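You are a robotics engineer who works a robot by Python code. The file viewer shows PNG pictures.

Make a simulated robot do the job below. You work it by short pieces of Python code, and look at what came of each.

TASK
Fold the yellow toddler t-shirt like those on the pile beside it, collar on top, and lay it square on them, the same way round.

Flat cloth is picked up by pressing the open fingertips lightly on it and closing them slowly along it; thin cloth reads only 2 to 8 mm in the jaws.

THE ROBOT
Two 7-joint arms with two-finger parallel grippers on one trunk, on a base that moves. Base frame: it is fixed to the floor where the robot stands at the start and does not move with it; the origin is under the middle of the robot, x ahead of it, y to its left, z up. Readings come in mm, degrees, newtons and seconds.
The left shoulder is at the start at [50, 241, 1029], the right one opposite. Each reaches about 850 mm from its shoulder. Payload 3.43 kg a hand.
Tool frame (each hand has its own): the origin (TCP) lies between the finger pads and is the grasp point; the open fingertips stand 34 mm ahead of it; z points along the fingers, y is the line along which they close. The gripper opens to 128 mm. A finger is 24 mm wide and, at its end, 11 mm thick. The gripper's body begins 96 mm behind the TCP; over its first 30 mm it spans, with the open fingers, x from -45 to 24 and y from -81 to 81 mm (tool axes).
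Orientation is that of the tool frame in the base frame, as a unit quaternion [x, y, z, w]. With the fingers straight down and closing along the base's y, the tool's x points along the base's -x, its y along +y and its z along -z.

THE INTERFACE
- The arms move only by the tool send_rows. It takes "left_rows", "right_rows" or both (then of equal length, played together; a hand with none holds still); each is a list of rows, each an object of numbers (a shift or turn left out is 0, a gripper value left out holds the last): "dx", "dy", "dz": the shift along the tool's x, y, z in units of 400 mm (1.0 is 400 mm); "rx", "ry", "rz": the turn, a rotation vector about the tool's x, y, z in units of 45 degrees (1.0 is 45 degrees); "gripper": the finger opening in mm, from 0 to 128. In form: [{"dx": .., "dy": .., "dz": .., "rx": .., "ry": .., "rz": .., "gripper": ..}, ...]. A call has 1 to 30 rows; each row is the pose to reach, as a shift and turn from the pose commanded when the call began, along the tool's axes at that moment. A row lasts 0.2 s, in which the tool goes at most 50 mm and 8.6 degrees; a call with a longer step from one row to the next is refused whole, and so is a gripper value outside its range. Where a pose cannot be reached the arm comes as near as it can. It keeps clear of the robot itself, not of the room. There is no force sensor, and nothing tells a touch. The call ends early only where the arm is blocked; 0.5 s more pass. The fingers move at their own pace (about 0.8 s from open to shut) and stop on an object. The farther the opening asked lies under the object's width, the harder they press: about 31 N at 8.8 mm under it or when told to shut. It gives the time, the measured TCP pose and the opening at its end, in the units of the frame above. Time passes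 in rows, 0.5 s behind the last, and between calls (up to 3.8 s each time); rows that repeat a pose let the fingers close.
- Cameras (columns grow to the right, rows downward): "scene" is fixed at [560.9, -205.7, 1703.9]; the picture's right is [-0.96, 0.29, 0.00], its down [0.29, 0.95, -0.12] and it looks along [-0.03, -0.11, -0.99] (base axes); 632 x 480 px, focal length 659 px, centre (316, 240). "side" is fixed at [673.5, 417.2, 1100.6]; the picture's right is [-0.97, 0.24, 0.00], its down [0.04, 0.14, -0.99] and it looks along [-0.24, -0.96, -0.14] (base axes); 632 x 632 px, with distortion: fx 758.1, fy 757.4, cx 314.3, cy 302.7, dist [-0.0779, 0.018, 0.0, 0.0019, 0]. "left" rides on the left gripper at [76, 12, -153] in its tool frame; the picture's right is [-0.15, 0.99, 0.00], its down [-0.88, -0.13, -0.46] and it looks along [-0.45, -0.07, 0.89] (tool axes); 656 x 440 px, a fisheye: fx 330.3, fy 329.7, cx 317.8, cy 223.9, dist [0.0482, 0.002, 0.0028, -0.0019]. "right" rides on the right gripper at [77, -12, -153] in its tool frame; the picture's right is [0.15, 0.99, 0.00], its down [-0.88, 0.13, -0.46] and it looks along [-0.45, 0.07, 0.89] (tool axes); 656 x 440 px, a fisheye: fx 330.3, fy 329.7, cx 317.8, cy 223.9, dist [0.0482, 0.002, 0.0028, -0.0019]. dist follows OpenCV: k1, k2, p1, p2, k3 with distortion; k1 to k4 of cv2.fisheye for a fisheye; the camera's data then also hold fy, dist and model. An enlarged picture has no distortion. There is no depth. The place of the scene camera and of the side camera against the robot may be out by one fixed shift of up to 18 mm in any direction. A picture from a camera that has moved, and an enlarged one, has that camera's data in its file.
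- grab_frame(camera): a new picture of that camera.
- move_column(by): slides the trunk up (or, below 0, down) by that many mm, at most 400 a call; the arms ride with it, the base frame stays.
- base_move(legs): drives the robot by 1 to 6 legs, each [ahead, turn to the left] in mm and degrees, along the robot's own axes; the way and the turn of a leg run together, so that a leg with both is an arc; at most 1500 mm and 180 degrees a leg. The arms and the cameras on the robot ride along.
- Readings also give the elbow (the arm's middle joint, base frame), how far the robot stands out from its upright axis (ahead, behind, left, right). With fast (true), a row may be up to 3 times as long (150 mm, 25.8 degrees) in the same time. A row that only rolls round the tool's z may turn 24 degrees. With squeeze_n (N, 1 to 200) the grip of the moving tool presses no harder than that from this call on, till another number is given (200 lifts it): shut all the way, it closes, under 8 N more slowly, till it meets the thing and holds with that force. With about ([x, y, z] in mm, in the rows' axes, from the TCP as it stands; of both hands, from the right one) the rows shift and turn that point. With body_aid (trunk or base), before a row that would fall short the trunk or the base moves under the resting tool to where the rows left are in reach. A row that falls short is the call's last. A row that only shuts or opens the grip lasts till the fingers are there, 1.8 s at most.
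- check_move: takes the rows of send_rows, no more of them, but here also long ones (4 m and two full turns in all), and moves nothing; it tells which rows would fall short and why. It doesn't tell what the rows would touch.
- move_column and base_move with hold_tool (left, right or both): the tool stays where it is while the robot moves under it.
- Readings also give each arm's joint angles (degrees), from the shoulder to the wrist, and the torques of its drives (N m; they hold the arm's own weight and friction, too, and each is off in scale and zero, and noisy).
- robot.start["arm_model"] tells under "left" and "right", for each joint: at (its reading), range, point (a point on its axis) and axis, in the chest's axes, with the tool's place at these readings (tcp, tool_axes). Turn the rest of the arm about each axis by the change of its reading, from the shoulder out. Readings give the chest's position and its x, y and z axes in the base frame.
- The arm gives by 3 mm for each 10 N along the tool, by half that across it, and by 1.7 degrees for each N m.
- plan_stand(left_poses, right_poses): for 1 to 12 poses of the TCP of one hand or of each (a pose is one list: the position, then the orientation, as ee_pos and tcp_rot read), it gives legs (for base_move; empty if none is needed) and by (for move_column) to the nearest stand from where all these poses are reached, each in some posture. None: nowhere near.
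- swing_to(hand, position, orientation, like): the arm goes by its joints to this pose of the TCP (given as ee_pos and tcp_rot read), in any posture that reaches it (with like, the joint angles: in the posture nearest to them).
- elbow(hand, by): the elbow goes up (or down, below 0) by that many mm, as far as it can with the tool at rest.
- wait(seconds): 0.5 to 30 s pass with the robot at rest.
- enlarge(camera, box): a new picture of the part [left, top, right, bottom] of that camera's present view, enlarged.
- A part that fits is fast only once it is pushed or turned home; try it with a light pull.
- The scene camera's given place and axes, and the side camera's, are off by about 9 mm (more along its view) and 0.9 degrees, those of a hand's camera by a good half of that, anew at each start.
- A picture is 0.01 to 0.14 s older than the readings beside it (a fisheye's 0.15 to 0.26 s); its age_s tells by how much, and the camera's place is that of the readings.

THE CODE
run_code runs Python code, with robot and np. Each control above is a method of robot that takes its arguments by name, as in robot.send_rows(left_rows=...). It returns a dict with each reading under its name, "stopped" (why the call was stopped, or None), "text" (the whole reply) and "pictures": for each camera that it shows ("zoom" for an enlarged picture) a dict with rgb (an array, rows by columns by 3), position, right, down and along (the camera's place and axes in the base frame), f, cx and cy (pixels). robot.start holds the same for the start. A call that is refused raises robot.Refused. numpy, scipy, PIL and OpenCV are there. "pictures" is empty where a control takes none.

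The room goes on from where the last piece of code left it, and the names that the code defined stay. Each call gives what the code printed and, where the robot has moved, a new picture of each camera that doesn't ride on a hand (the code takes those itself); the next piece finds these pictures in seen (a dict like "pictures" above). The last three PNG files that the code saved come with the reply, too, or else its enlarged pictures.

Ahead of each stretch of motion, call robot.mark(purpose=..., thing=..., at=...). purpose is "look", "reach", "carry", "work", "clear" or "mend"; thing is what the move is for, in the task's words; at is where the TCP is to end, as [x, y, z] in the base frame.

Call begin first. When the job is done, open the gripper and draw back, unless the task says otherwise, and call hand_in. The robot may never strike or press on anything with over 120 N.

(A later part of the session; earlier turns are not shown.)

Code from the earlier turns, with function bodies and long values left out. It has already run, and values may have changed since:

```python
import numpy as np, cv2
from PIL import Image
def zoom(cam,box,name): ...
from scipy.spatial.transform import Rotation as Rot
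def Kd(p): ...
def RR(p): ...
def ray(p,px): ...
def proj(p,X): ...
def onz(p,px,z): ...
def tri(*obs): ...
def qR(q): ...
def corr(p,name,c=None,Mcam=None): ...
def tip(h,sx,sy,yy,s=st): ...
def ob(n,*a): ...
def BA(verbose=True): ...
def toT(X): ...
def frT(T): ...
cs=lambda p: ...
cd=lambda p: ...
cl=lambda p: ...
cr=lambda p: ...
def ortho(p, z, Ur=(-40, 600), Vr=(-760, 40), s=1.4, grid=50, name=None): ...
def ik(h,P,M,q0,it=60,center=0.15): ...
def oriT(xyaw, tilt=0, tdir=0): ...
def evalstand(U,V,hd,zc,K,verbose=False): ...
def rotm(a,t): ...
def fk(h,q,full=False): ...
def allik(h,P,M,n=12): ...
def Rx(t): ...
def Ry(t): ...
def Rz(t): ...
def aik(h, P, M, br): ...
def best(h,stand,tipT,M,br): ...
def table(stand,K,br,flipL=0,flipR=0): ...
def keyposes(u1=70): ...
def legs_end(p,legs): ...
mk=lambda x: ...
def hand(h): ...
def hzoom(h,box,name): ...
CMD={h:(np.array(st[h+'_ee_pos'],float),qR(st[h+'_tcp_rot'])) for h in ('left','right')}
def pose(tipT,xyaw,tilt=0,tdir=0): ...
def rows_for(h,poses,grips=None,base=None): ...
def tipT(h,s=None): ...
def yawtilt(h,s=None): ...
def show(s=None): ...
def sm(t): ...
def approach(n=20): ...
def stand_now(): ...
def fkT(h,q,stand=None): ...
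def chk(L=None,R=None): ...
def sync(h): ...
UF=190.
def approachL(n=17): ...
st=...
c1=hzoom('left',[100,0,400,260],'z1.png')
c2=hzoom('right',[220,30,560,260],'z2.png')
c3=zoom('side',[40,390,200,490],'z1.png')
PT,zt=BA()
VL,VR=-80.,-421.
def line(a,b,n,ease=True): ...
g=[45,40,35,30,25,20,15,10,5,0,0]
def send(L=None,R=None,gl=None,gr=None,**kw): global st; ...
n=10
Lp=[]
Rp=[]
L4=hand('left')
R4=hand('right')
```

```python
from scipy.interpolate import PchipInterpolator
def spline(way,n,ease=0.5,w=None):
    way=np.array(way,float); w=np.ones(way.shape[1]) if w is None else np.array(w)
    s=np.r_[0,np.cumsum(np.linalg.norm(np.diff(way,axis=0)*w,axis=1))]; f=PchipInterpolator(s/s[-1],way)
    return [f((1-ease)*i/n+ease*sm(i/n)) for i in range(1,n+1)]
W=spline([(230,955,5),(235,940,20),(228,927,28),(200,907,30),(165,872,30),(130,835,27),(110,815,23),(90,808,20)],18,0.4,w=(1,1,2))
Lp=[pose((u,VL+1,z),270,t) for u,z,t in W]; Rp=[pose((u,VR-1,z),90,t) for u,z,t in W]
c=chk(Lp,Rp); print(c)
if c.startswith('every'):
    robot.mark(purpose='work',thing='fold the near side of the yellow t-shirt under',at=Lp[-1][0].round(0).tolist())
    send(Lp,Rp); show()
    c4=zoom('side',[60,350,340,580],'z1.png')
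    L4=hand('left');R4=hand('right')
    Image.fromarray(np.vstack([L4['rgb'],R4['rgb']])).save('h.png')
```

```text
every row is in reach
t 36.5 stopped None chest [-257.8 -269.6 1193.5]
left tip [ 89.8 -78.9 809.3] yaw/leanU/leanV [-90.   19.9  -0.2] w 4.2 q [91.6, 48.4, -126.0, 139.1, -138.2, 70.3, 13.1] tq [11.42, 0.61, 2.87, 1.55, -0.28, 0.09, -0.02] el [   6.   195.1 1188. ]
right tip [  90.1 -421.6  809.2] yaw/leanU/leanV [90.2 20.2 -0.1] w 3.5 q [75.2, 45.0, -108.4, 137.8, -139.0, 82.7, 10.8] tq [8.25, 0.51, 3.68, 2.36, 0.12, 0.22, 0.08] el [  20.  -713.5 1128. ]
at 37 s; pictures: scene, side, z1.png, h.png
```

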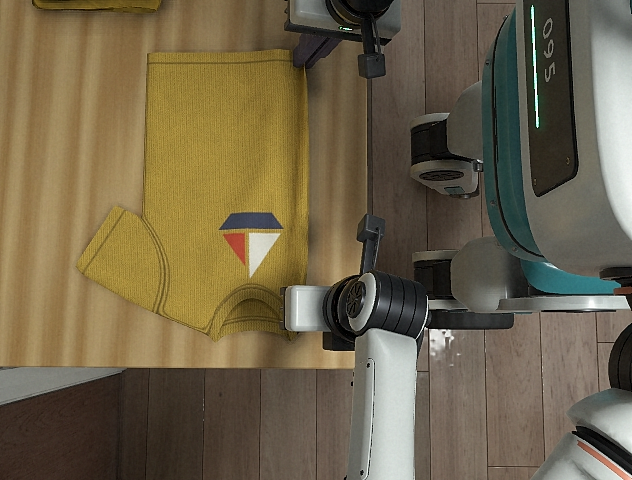

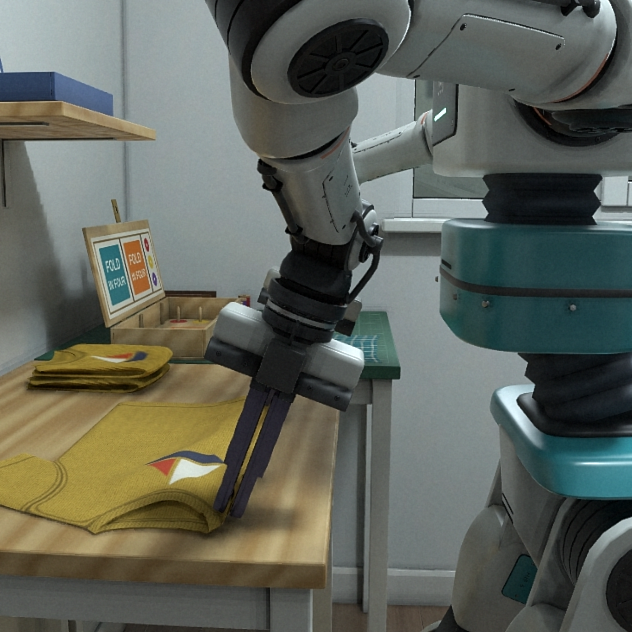

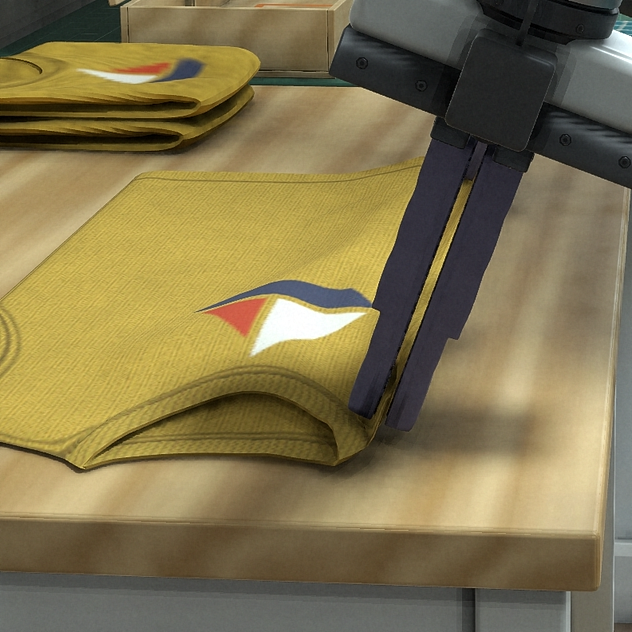

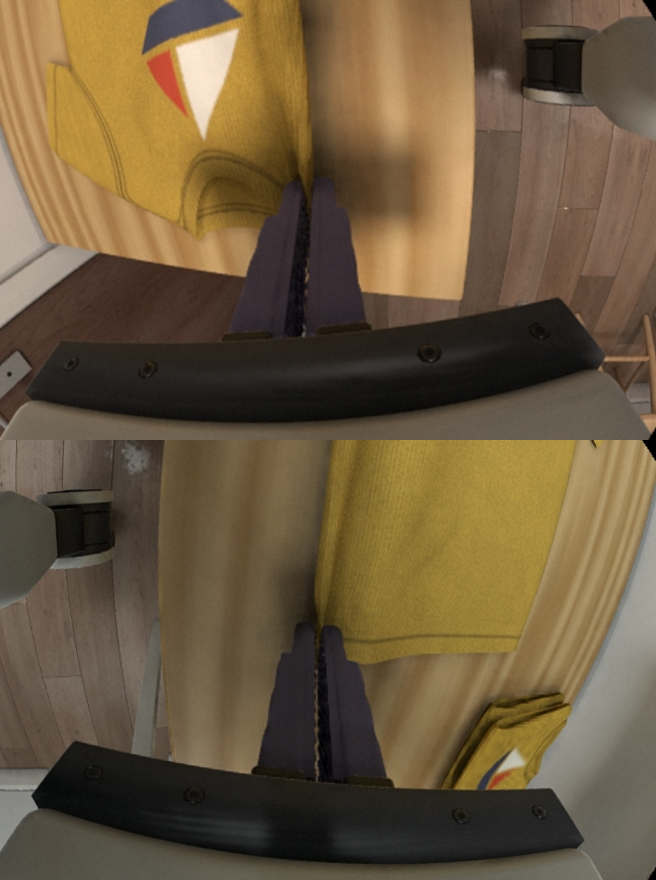

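```python
c4=zoom('side',[90,430,250,550],'z1.png')
c5=hzoom('left',[60,0,340,260],'z2.png')
c6=zoom('scene',[120,170,330,350],'z3.png')
# height of print corners from side + scene
```

```text
at 37 s; pictures: z1.png, z2.png, z3.png
```

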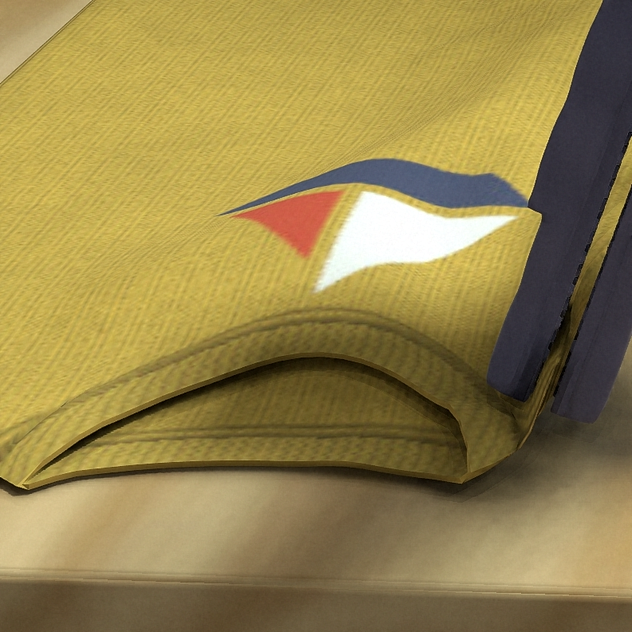

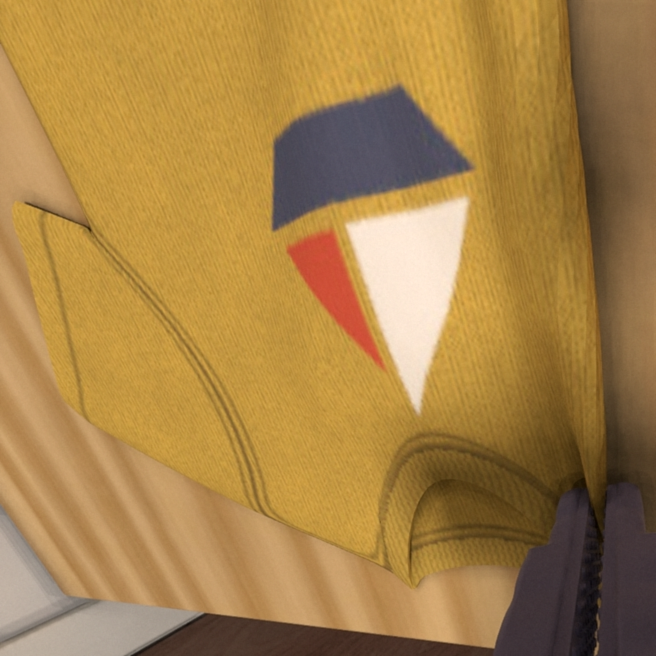

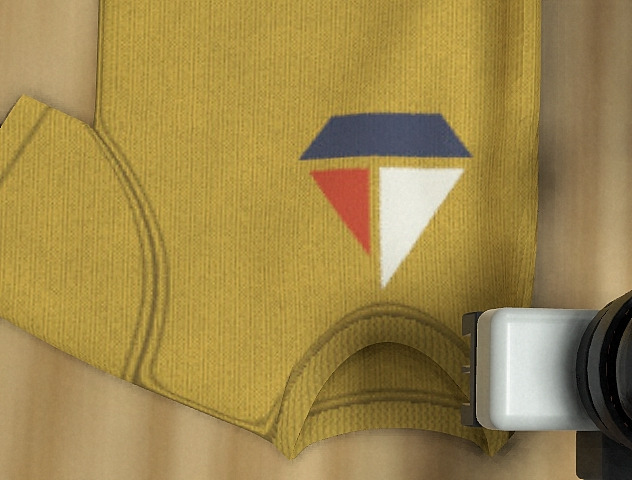

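```python
for n,a,b,c in [('sail tip',(314,294),(419,418),(383,291)),('white base mid',(362,191),(346,223),(380,168)),('white corner',(520,216),(469,197),(464,169)),('red corner',(231,216),(287,247),(310,171)),('red tip',(306,261),(386,374),(370,257)),('hull F',(217,215),(272,231),(299,160)),('neck front',(318,356),(445,480),(387,342)),('neck F',(26,487),(415,588),(291,460))]:
    X,e=tri((cd(c4),a),(cl(c5),b),(cs(c6),c)); print(n,toT(X),e)
```

```text
sail tip [ 155.6 -119.3  814.3] [0.4, 0.6, 0.7]
white base mid [ 157.7 -180.3  818.6] [0.4, 0.7, 0.7]
white corner [ 115.9 -180.6  812.6] [0.4, 0.5, 0.2]
red corner [ 193.3 -179.4  810.9] [0.2, 0.4, 0.4]
red tip [ 162.  -135.8  816.5] [0.5, 0.8, 0.5]
hull F [ 199.1 -185.1  809.1] [0.3, 0.6, 0.3]
neck front [152.  -94.6 810.6] [3.8, 3.0, 0.9]
neck F [200.1 -36.2 801.6] [0.5, 0.2, 0.5]
at 37 s; pictures: none, as the robot has not moved
```

```python
from scipy.ndimage import gaussian_filter as gf
def hmap(pa,pb,Ur,Vr,zs,s=2,win=6,name='o1.png',lo=800,hi=825):
    sc=[]
    def prep(p,z):
        g=ortho(p,z,Ur,Vr,s,grid=0).astype(np.float32); g=np.log(g[...,:2].mean(2)+10); g=gf(g,0.5*s)-gf(g,2.5*s); return g/np.sqrt(gf(g*g,2*s)+1e-6)
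    for z in zs:
        a=prep(pa,z);b=prep(pb,z); sc.append(gf(a*b,win*s))
    sc=np.array(sc); Z=np.array(zs)[sc.argmax(0)]; C=sc.max(0)
    im=cv2.applyColorMap(np.clip((Z-lo)/(hi-lo)*255,0,255).astype(np.uint8),cv2.COLORMAP_JET)[...,::-1].copy(); im[C<0.25]//=4
    o=ortho(pa,810,Ur,Vr,s,grid=20); Image.fromarray(np.hstack([o,im])).save(name); return Z,C
d1=zoom('scene',[160,190,310,330],'t.png'); d2=hzoom('left',[90,0,310,220],'t.png')
Z,C=hmap(cs(d1),cl(d2),(80,280),(-230,-40),np.arange(799,826,0.5),s=3)
for v in (-100,-120,-140,-160,-180,-200):
    print(v,[ (float(Z[int((280-u)*3),int((-40-v)*3)]) if C[int((280-u)*3),int((-40-v)*3)]>0.25 else None) for u in range(100,271,10)])
```

```text
-100 [801.5, None, 811.5, 812.0, 812.5, 812.0, 811.0, 809.0, 808.5, 807.5, 806.0, 805.5, 805.5, 805.0, 805.0, 805.0, 805.0, 805.0]
-120 [None, 811.0, 811.0, 812.5, 815.0, 815.5, 815.5, 813.5, 812.5, 811.0, None, None, 806.0, 805.5, 805.0, 805.0, 805.0, 805.0]
-140 [None, 811.5, 811.0, 811.0, 814.5, 818.0, 818.0, 817.5, 816.0, 815.5, 814.0, None, None, 806.0, 805.5, 805.5, 805.0, 805.0]
-160 [None, 813.0, 812.0, 811.0, None, 819.5, 819.5, 819.0, 817.0, 815.0, None, None, 807.0, 806.0, 806.0, 805.5, 805.5, 805.5]
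-180 [815.5, 815.0, 814.0, 814.0, 825.5, 820.0, 820.0, 820.0, 816.0, 813.0, 810.5, 807.5, 806.5, 806.0, 806.0, 805.5, 805.5, 805.5]
-200 [None, 815.0, 815.0, 815.5, 816.0, 819.0, 820.0, 818.0, 812.0, 811.0, None, 807.0, 806.0, 806.0, 805.5, 805.5, 805.5, 805.5]
at 37 s; pictures: t.png, o1.png
```

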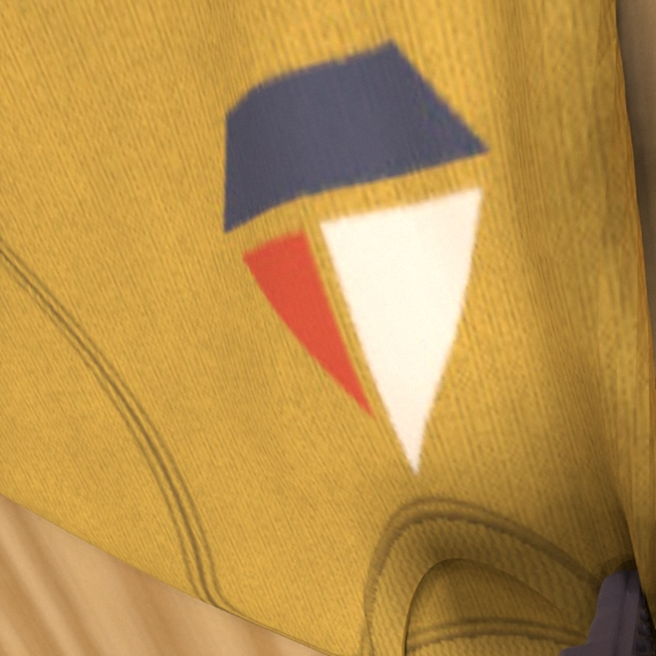

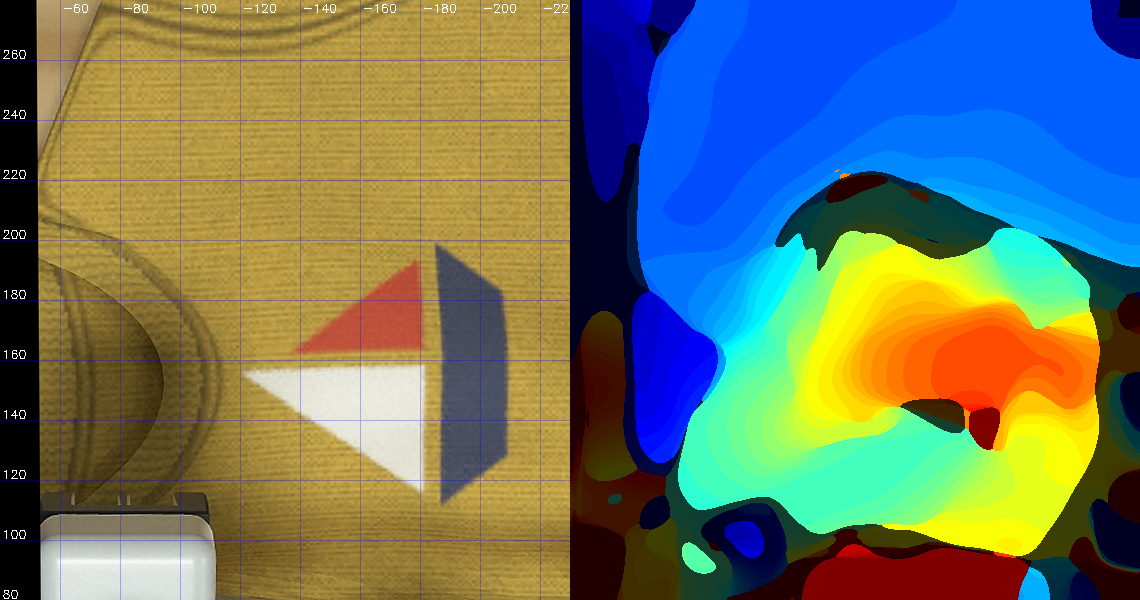

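```python
W=[(84,808,18),(78,808,16),(76,808,16)]
Lp=[pose((u,VL+1,z),270,t) for u,z,t in W]; Rp=[pose((u,VR-1,z),90,t) for u,z,t in W]
W2=[(74,809,16),(71,811,16)]
W3=spline([(71,811,16),(66,830,13),(66,858,8),(110,880,3),(180,875,0),(225,858,0)],11,0.3,w=(1,1,2))
L2_=[pose((u,VL+1,z),270,t) for u,z,t in W2+W3]; R2_=[pose((u,VR-1,z),90,t) for u,z,t in W2+W3]
c=chk(Lp+L2_,Rp+R2_); print(c)
if c.startswith('every'):
    robot.mark(purpose='work',thing='fold the near side of the yellow t-shirt under',at=Lp[-1][0].round(0).tolist())
    send(Lp,Rp); show()
    robot.mark(purpose='clear',thing='near fold of the yellow t-shirt',at=L2_[-1][0].round(0).tolist())
    g=[16,28,28,28,28,34,40,46,50,50,50,50,50]
    send(L2_,R2_,g,g); show()
    c4=zoom('side',[40,350,340,580],'z1.png')
    L4=hand('left');R4=hand('right')
    i1=ortho(cl(L4),808,Ur=(0,420),Vr=(-250,0),s=2,grid=20)
    i2=ortho(cr(R4),808,Ur=(0,420),Vr=(-500,-250),s=2,grid=20)
    Image.fromarray(np.hstack([i1,i2])).save('o1.png')
```

```text
every row is in reach
t 37.7 stopped None chest [-257.9 -269.6 1193.5]
left tip [ 76.2 -78.2 809.9] yaw/leanU/leanV [-90.   15.8   0.1] w 4.2 q [92.8, 48.6, -125.3, 138.9, -131.9, 69.5, 10.4] tq [10.33, -0.17, 3.02, 1.4, -0.2, 0.19, 0.05] el [   4.7  195.7 1193. ]
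right tip [  76.  -421.4  808.5] yaw/leanU/leanV [89.9 16.2 -0.1] w 3.5 q [75.4, 45.1, -107.2, 137.7, -133.8, 82.5, 9.9] tq [7.59, 0.26, 3.75, 2.72, 0.01, 0.25, 0.1] el [  20.3 -714.5 1129. ]
t 40.8 stopped None chest [-257.8 -269.7 1193.6]
left tip [225.1 -78.5 859.3] yaw/leanU/leanV [-90.1  -0.    0.2] w 50.2 q [98.3, 36.4, -113.3, 94.6, -84.5, 71.5, -34.9] tq [17.7, 0.25, 4.7, -0.41, -0.12, -0.05, 0.03] el [  47.2  144.1 1223. ]
right tip [ 225.  -421.6  857.5] yaw/leanU/leanV [89.9 -0.3 -0. ] w 50.2 q [84.4, 34.9, -94.2, 93.9, -95.0, 83.2, -30.0] tq [13.31, 0.45, 6.81, 0.82, -0.08, -0.05, 0.09] el [  60.3 -668.4 1166. ]
at 41 s; pictures: scene, side, z1.png, o1.png
```

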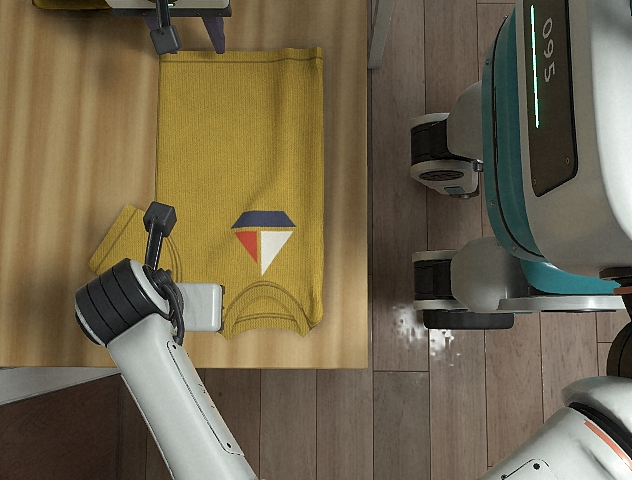

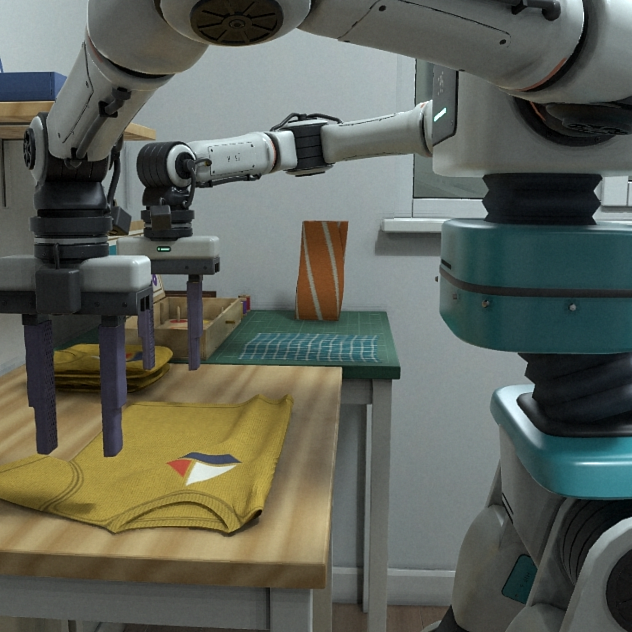

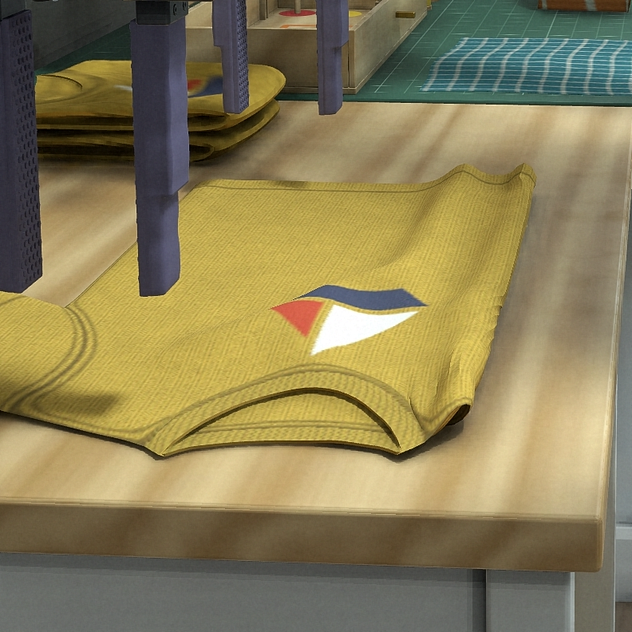

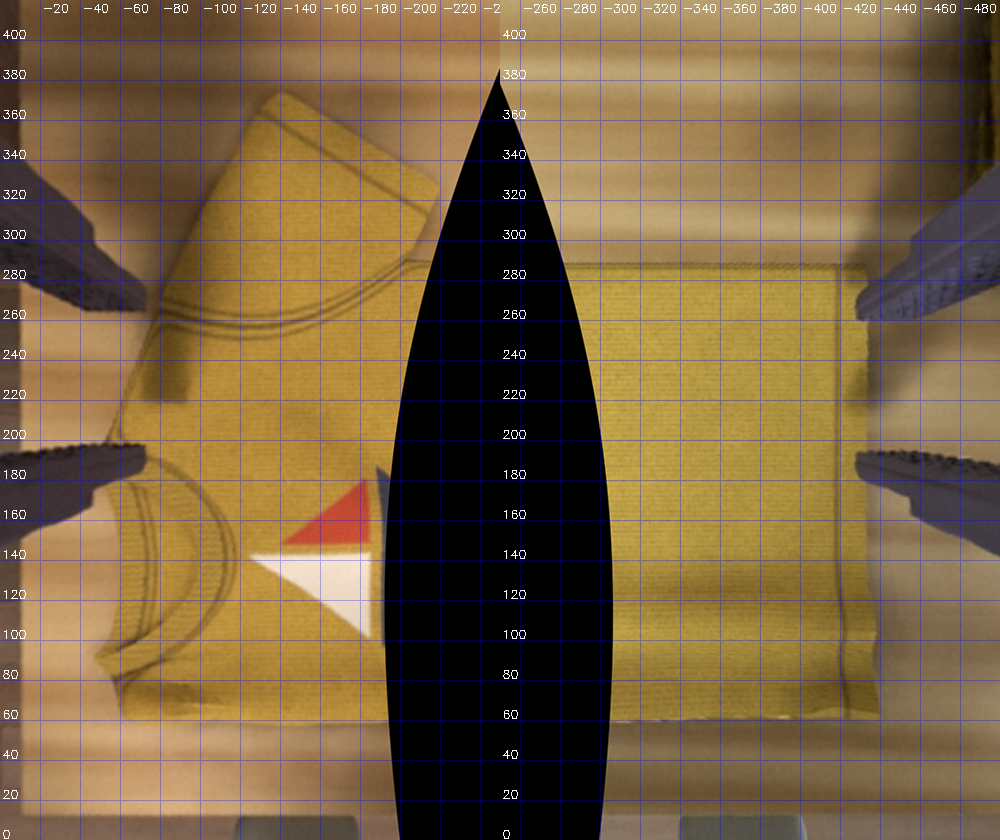

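```python
d1=zoom('scene',[220,30,340,150],'t.png'); d2=hzoom('right',[60,0,300,220],'z2.png')
c4=zoom('side',[200,375,310,450],'z1.png')
Z,C=hmap(cs(d1),cr(d2),(40,200),(-450,-290),np.arange(799,830,0.5),s=3,win=3,hi=830)
for v in (-320,-350,-380,-410,-425):
    print(v,[ (float(Z[int((200-u)*3),int((-290-v)*3)]) if C[int((200-u)*3),int((-290-v)*3)]>0.25 else None) for u in range(65,171,7)])
```

```text
-320 [808.0, None, 807.5, 819.0, 818.5, 802.5, 813.0, 828.0, 810.5, 818.5, 805.5, 823.0, 824.0, 819.0, 812.0, 804.5]
-350 [807.0, 810.0, 807.0, 806.0, 823.0, 799.0, 818.0, 800.0, 805.0, 817.0, 817.0, 823.0, 824.0, 825.5, 812.5, 820.0]
-380 [807.5, None, 821.5, 807.0, 819.5, 799.0, 812.5, 812.0, 810.5, 818.0, 817.0, 817.0, 817.5, 812.0, 819.0, 827.5]
-410 [808.0, 813.0, 808.5, 805.0, 828.5, 829.5, 813.0, 829.5, 801.5, 819.5, 817.5, 823.0, 824.0, 825.0, 826.0, 827.5]
-425 [None, 815.0, 826.0, 814.0, 814.5, None, 814.5, None, None, 814.0, 829.5, 829.5, 829.5, 829.5, 829.5, 829.5]
at 41 s; pictures: z2.png, z1.png, o1.png
```

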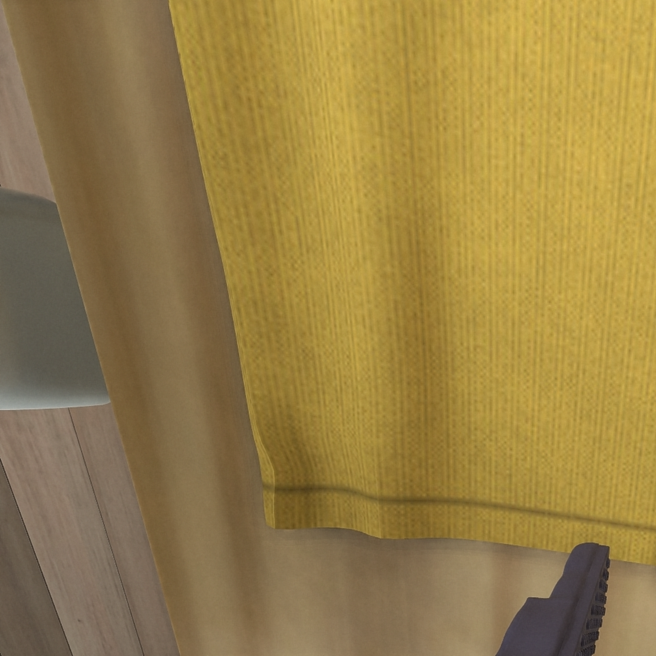

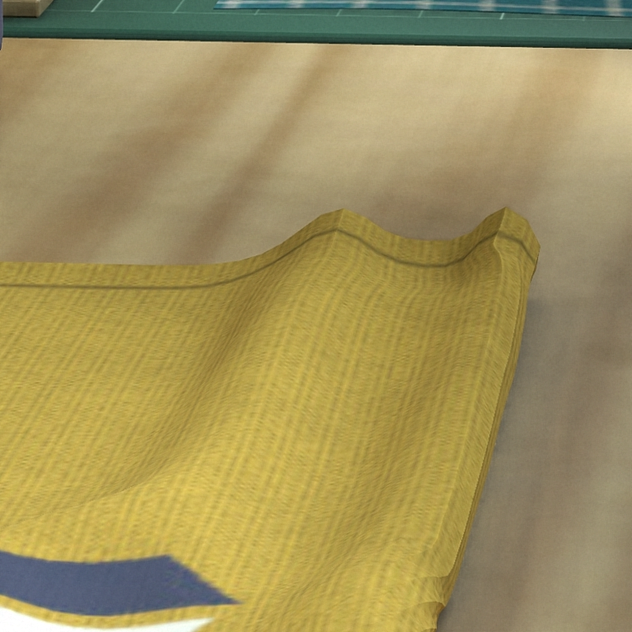

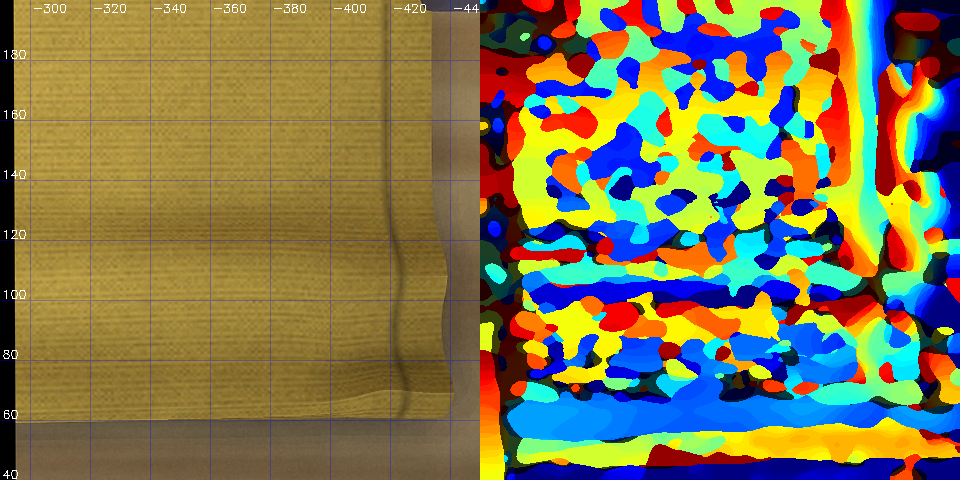

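```python
U2=225.; VL,VR=-80.,-419.
robot.mark(purpose='reach',thing='yellow toddler t-shirt, far fold line',at=pose((U2,VL,798.5),270)[0].round(0).tolist())
Lp=[pose(p,270) for p in line((225,-79,858),(U2,VL,798),7)]
Rp=[pose(p,90) for p in line((225,-422,858),(U2,VR,798),7)]
send(Lp,Rp); show()
robot.mark(purpose='work',thing='pinch the far fold line of the yellow t-shirt',at=pose((U2-22,VL,798),270)[0].round(0).tolist())
g=[round(50-3.6*(i+1),1) for i in range(13)]+[0,0]
us=[U2-min(22,max(0.3,1.8*(i))) for i in range(len(g))]
send([pose((u,VL,798),270) for u in us],[pose((u,VR,798),90) for u in us],g,g); show()
c4=zoom('side',[20,420,200,560],'z1.png')
c5=hzoom('right',[200,100,440,280],'z2.png')
```

```text
!! left off by 3.9 None
!! right off by 4.4 None
t 42.3 stopped None chest [-258.9 -269.7 1193.9]
left tip [224.8 -79.6 801.9] yaw/leanU/leanV [-90.1   0.2   0.1] w 50.2 q [91.8, 34.4, -115.1, 91.3, -89.1, 65.9, -34.4] tq [14.02, -0.5, 3.74, -0.23, 0.0, -0.08, -0.07] el [  54.3  134.8 1194. ]
right tip [ 225.2 -419.2  802.4] yaw/leanU/leanV [89.9  0.  -0.2] w 50.2 q [78.9, 33.1, -96.6, 90.6, -99.7, 77.8, -30.3] tq [10.12, -0.61, 4.4, 0.14, -0.07, -0.37, 0.02] el [  61.1 -660.8 1140. ]
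!! left off by 4.4 None
!! right off by 5.2 None
t 46.2 stopped None chest [-258.5 -269.6 1193.6]
left tip [204.3 -80.4 802.2] yaw/leanU/leanV [-90.2   0.2  -0.1] w 4.2 q [93.4, 36.2, -117.1, 96.8, -90.3, 64.6, -30.8] tq [13.21, 0.25, 3.14, 0.27, 0.2, 0.23, 0.02] el [  48.4  143.4 1200. ]
right tip [ 205.5 -418.   802.6] yaw/leanU/leanV [90.4  0.4  0.1] w 3.5 q [79.7, 35.3, -98.3, 96.3, -100.4, 76.6, -26.9] tq [8.26, 0.62, 3.04, 1.17, 0.67, 0.34, 0.07] el [  55.8 -670.8 1144. ]
at 46 s; pictures: scene, side, z1.png, z2.png
```

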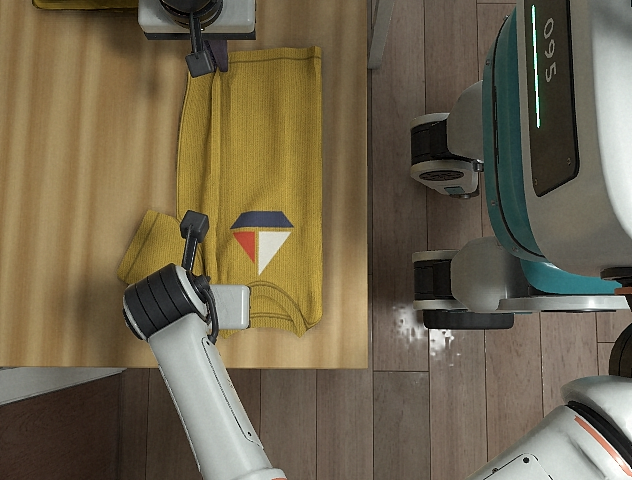

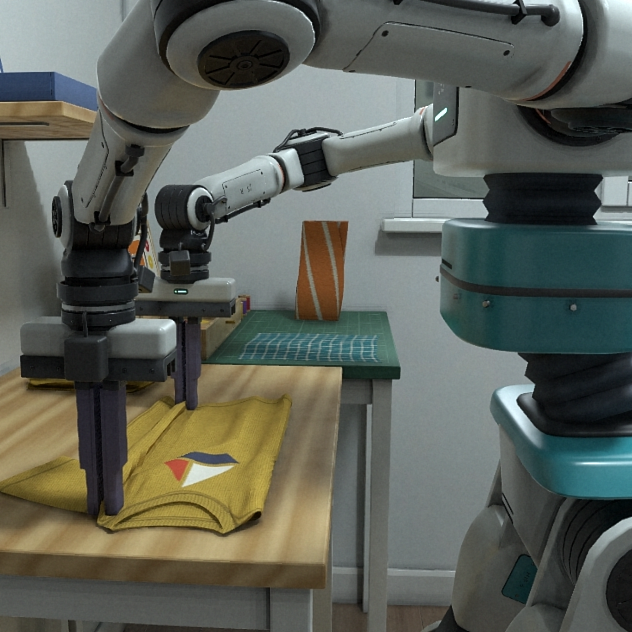

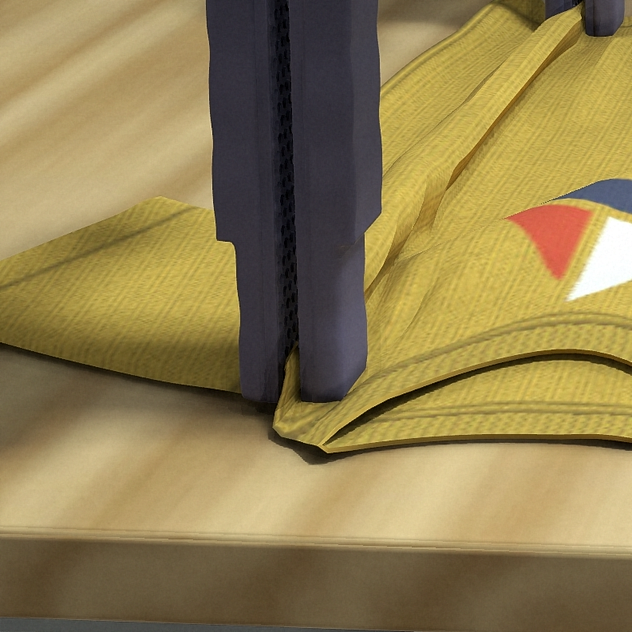

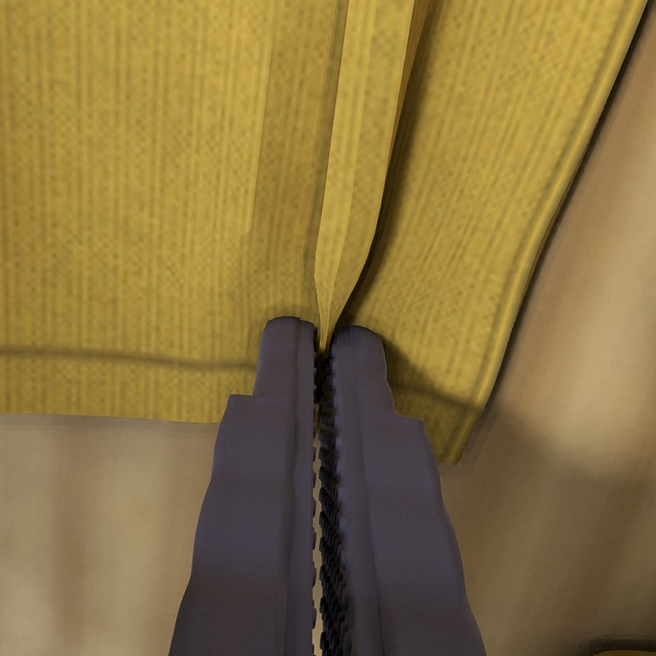

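```python
W=spline([(203,798,0),(196,818,-4),(174,850,-13),(145,886,-21),(108,919,-25),(62,940,-25)],15,0.5,w=(1,1,1))
Lp=[pose((u,VL+min(1,i/3),z),270,t) for i,(u,z,t) in enumerate(W)]; Rp=[pose((u,VR-min(1,i/3),z),90,t) for i,(u,z,t) in enumerate(W)]
Wd=spline([(62,940,-25),(85,915,-32),(120,872,-35),(150,838,-35),(175,818,-33),(205,810,-31)],12,0.4)
Ld=[pose((u,VL+1,z),270,t) for u,z,t in Wd]; Rd=[pose((u,VR-1,z),90,t) for u,z,t in Wd]
c=chk(Lp+Ld,Rp+Rd); print(c)
if c.startswith('every'):
    robot.mark(purpose='work',thing='fold the far side of the yellow t-shirt under',at=Lp[-1][0].round(0).tolist())
    send(Lp,Rp); show()
    c4=zoom('side',[80,310,340,570],'z1.png')
    L4=hand('left');R4=hand('right')
    Image.fromarray(np.vstack([L4['rgb'],R4['rgb']])).save('h.png')
```

```text
every row is in reach
t 49.9 stopped None chest [-257.8 -269.7 1191.5]
left tip [ 62.  -78.2 941.1] yaw/leanU/leanV [-90.1 -24.7  -0. ] w 4.2 q [104.7, 43.3, -109.3, 108.6, -60.9, 90.2, -30.2] tq [15.47, -0.89, 4.7, -0.39, 0.41, 0.35, 0.06] el [  20.2  173.3 1246. ]
right tip [  62.  -420.1  939.9] yaw/leanU/leanV [ 89.9 -25.    0.1] w 3.5 q [89.4, 40.0, -90.6, 107.8, -67.3, 98.2, -20.0] tq [11.31, -0.29, 6.38, 0.08, 0.55, 0.24, 0.01] el [  46.6 -691.5 1189. ]
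at 50 s; pictures: scene, side, z1.png, h.png
```

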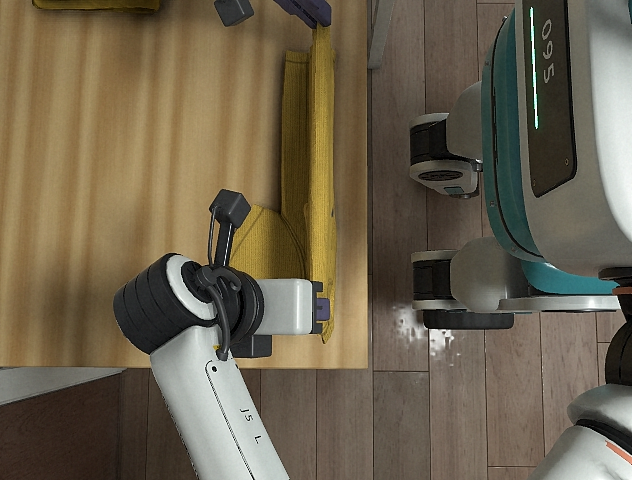

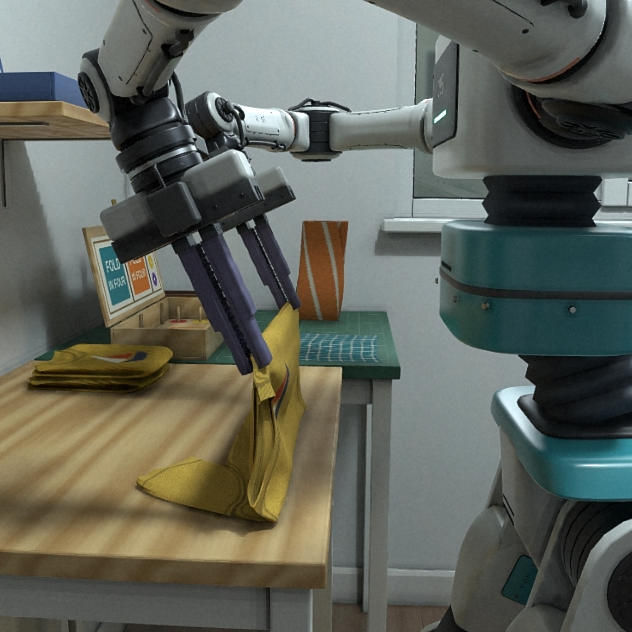

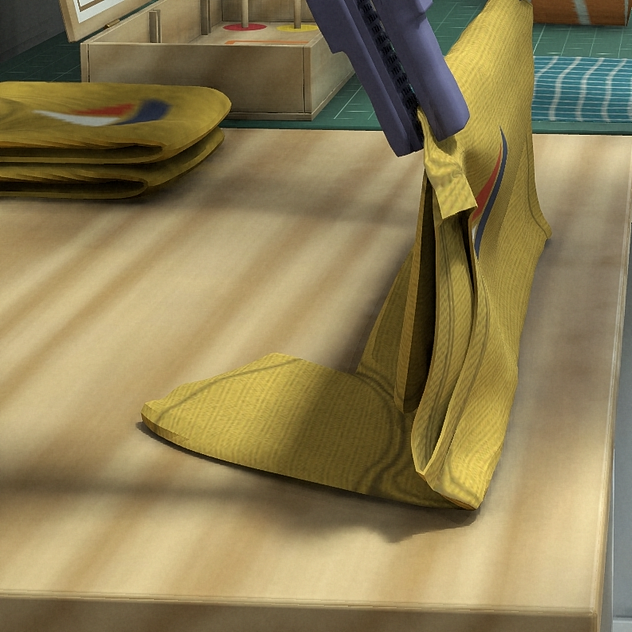

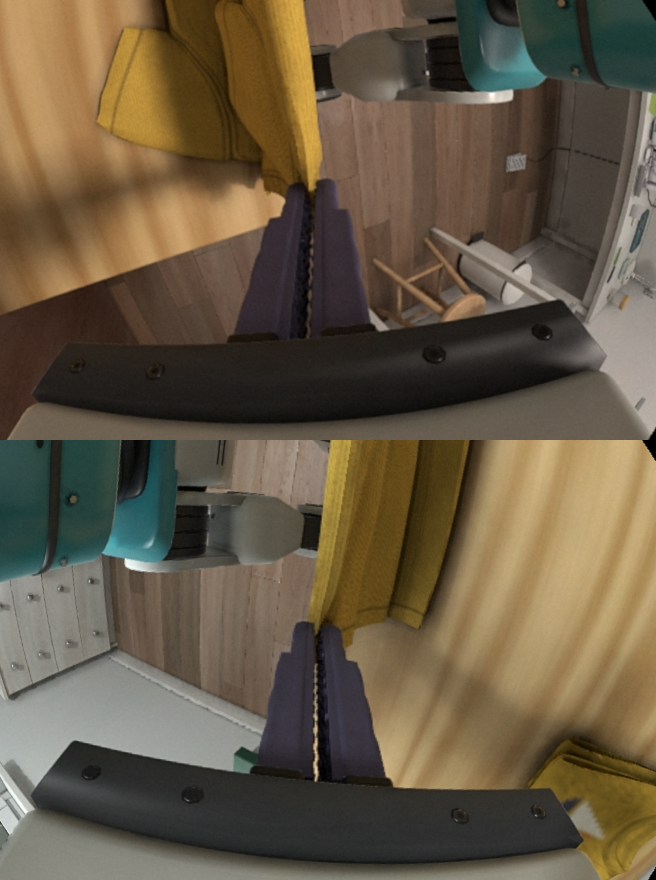

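```python
d1=zoom('scene',[220,20,360,160],'t.png'); d2=hzoom('right',[290,60,490,240],'z2.png')
i1=ortho(cs(seen['scene']),804,Ur=(0,240),Vr=(-470,-20),s=2.2,grid=20,name='o1.png')
print('near sleeve tip',toT(onz(cd(c4),(141,412),804)),'far sleeve tip',[toT(onz(cd(c4),(405,411),z)) for z in(815,822,830)],'hem crease',toT(onz(cd(c4),(551,236),804)),'sh crease',toT(onz(cd(c4),(478,509),802)))
print('near edge hem',toT(onz(cr(R4),(419,189),804)),toT(onz(cs(seen['scene']),(285,51),804)))
```

```text
near sleeve tip [ 197.6 -151.5  804. ] far sleeve tip [array([  83.2, -132.8,  815. ]), array([  80.6, -115.3,  822. ]), array([ 77.6, -95.3, 830. ])] hem crease [  43.4 -425.   804. ] sh crease [ 47.  -71.8 802. ]
near edge hem [ 110.5 -435.8  804. ] [ 113.5 -436.9  804. ]
at 51 s; pictures: t.png, z2.png, o1.png
```

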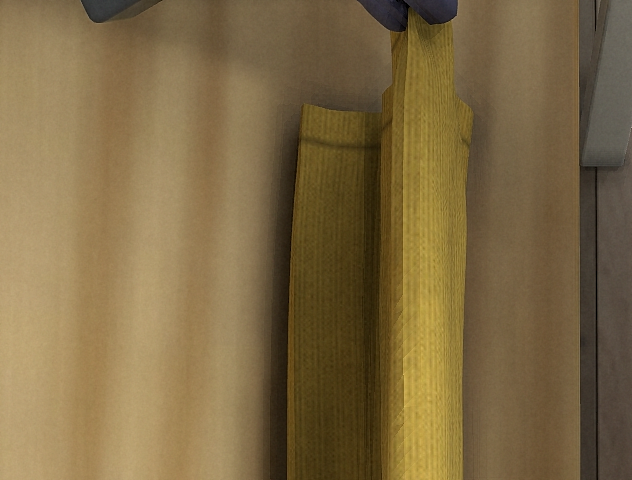

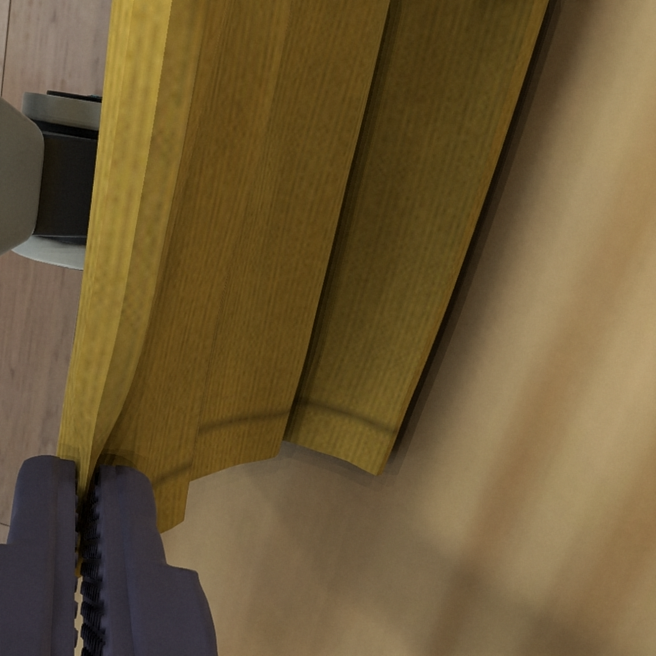

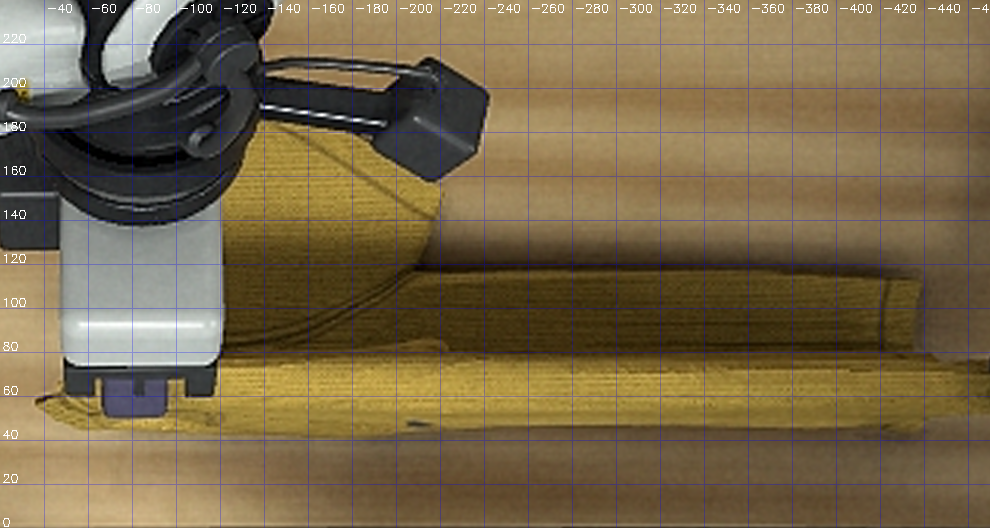

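```python
Wd=spline([(62,940,-25),(82,917,-32),(115,874,-35),(143,840,-36),(168,818,-35),(198,810,-32)],16,0.5)
Ld=[pose((u,VL+1,z),270,t) for u,z,t in Wd]; Rd=[pose((u,VR-1,z),90,t) for u,z,t in Wd]
c=chk(Ld,Rd); print(c)
if c.startswith('every'):
    robot.mark(purpose='work',thing='fold the far side of the yellow t-shirt under',at=Ld[-1][0].round(0).tolist())
    send(Ld,Rd); show()
    c4=zoom('side',[80,370,320,570],'z1.png')
    L4=hand('left');R4=hand('right')
    Image.fromarray(np.vstack([L4['rgb'],R4['rgb']])).save('h.png')
    i1=ortho(cs(seen['scene']),810,Ur=(0,260),Vr=(-470,-20),s=2.2,grid=20,name='o1.png')
```

```text
every row is in reach
t 54.2 stopped None chest [-258.  -269.6 1193.8]
left tip [198.4 -78.4 811.7] yaw/leanU/leanV [-89.9 -32.    0.3] w 4.2 q [83.1, 15.9, -112.3, 47.2, -62.9, 96.2, -62.3] tq [19.59, -0.03, 3.24, -0.89, 0.19, 0.47, -0.06] el [  89.7   42.1 1150. ]
right tip [ 197.8 -420.   810.2] yaw/leanU/leanV [ 90.  -31.9   0.1] w 3.5 q [76.8, 14.8, -96.4, 47.6, -75.2, 100.8, -56.4] tq [15.56, 0.31, 4.65, 0.22, 0.13, 0.4, 0.09] el [  91.5 -567.4 1122. ]
at 54 s; pictures: scene, side, z1.png, h.png, o1.png
```

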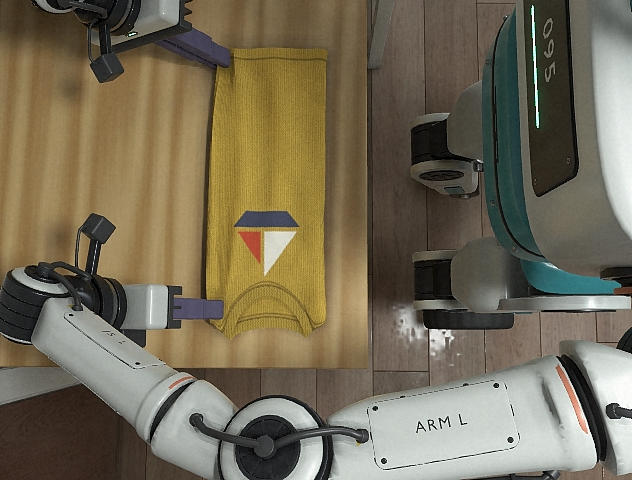

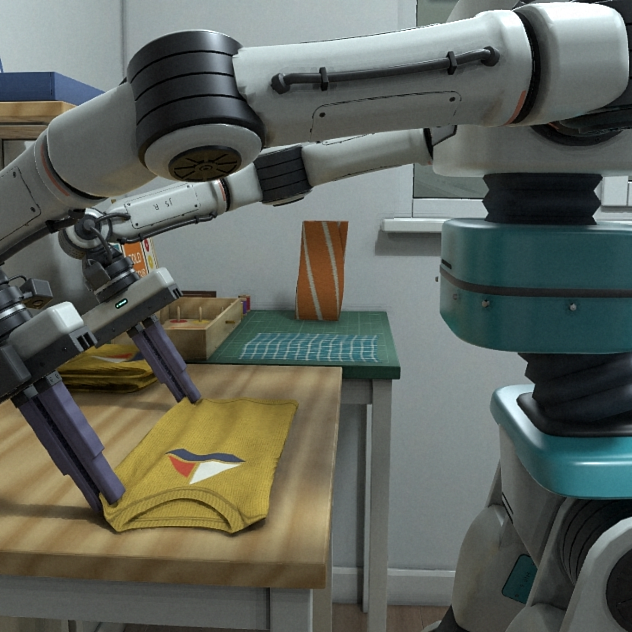

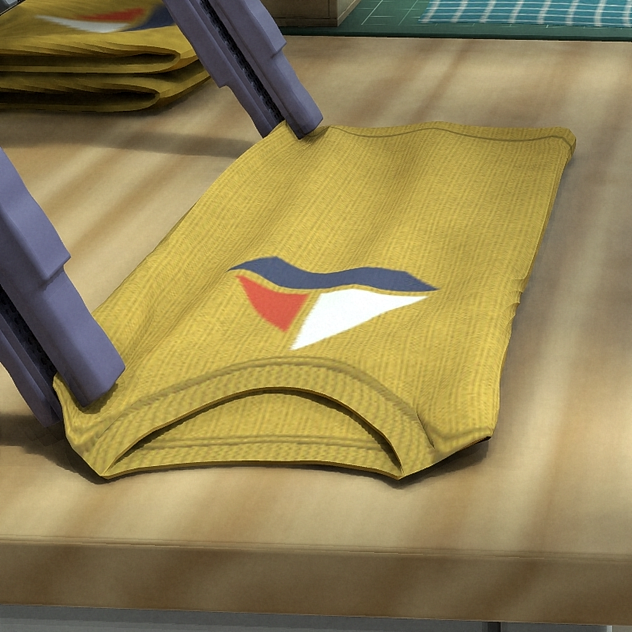

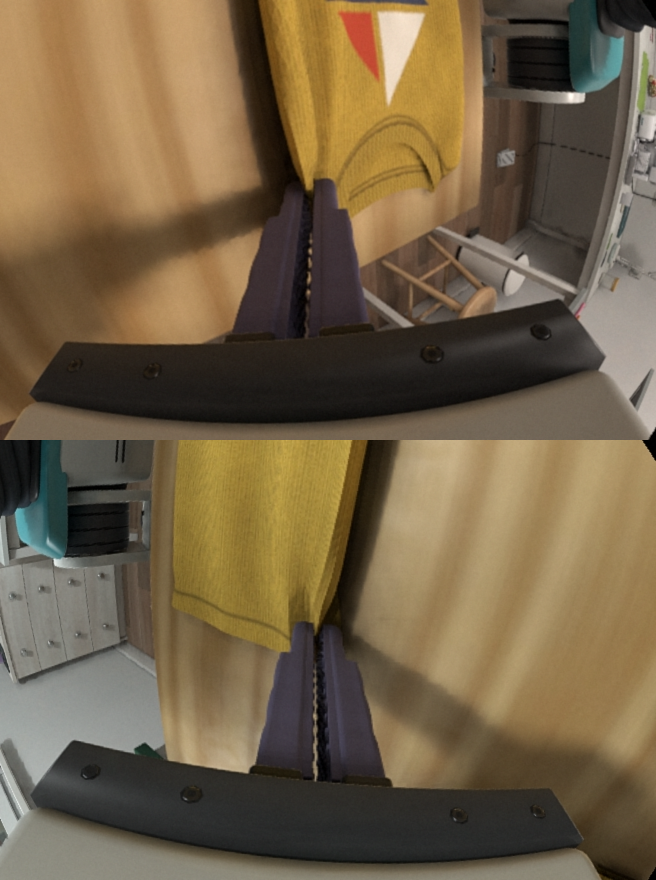

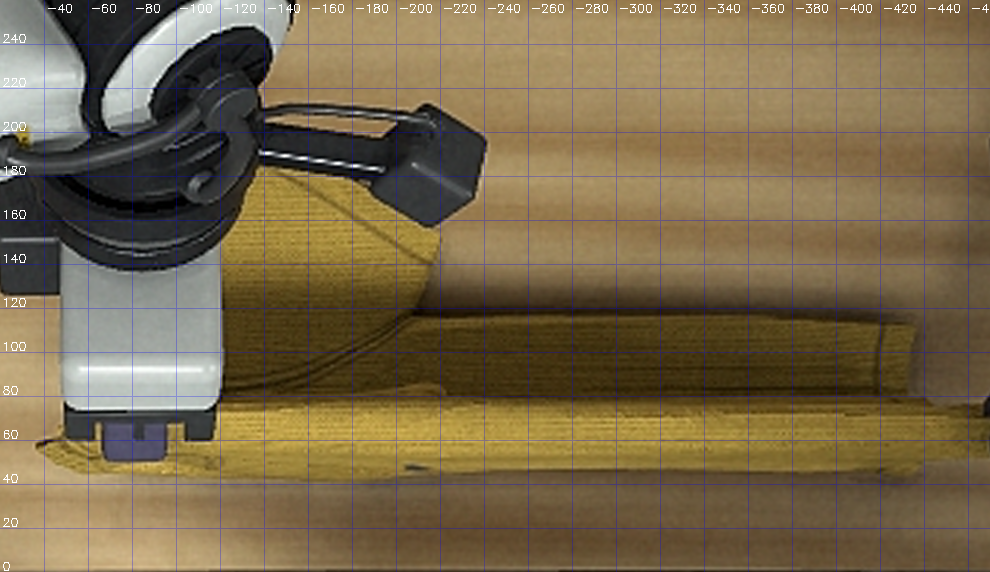

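```python
rel=[(200.5,812.5,-32),(204,816,-32)]
Lr=[pose((u,VL+1,z),270,t) for u,z,t in rel]; Rr=[pose((u,VR-1,z),90,t) for u,z,t in rel]
V3=-243.
WL=spline([(204,VL+1,816,270,-32),(212,VL+1,834,270,-28),(208,-90,868,262,-18),(150,-150,888,225,-6),(90,-215,878,192,0),(69,V3,858,180,0)],17,0.3,w=(1,1,1,2.2,2))
WR=spline([(204,VR-1,816,90,-32),(212,VR-1,834,90,-28),(216,-408,868,82,-18),(214,-345,888,45,-6),(206,-272,878,12,0),(202,V3,858,0,0)],17,0.3,w=(1,1,1,2.2,2))
Lp=Lr+[pose(w[:3],w[3],w[4]) for w in WL]; Rp=Rr+[pose(w[:3],w[3],w[4]) for w in WR]
def steps(P): return round(max(np.linalg.norm(P[i+1][0]-P[i][0]) for i in range(len(P)-1)),1),round(max(np.degrees(Rot.from_matrix(P[i][1].T@P[i+1][1]).magnitude()) for i in range(len(P)-1)),1)
print(steps(Lp),steps(Rp))
ex=[(798,),(900,),(1030,)]
c=chk(Lp+[pose((69,V3,z[0]),180) for z in ex],Rp+[pose((202,V3,z[0]),0) for z in ex]); print(c)
```

```text
(np.float64(20.2), np.float64(8.1)) (np.float64(17.0), np.float64(8.5))
every row is in reach
at 54 s; pictures: scene, side
```

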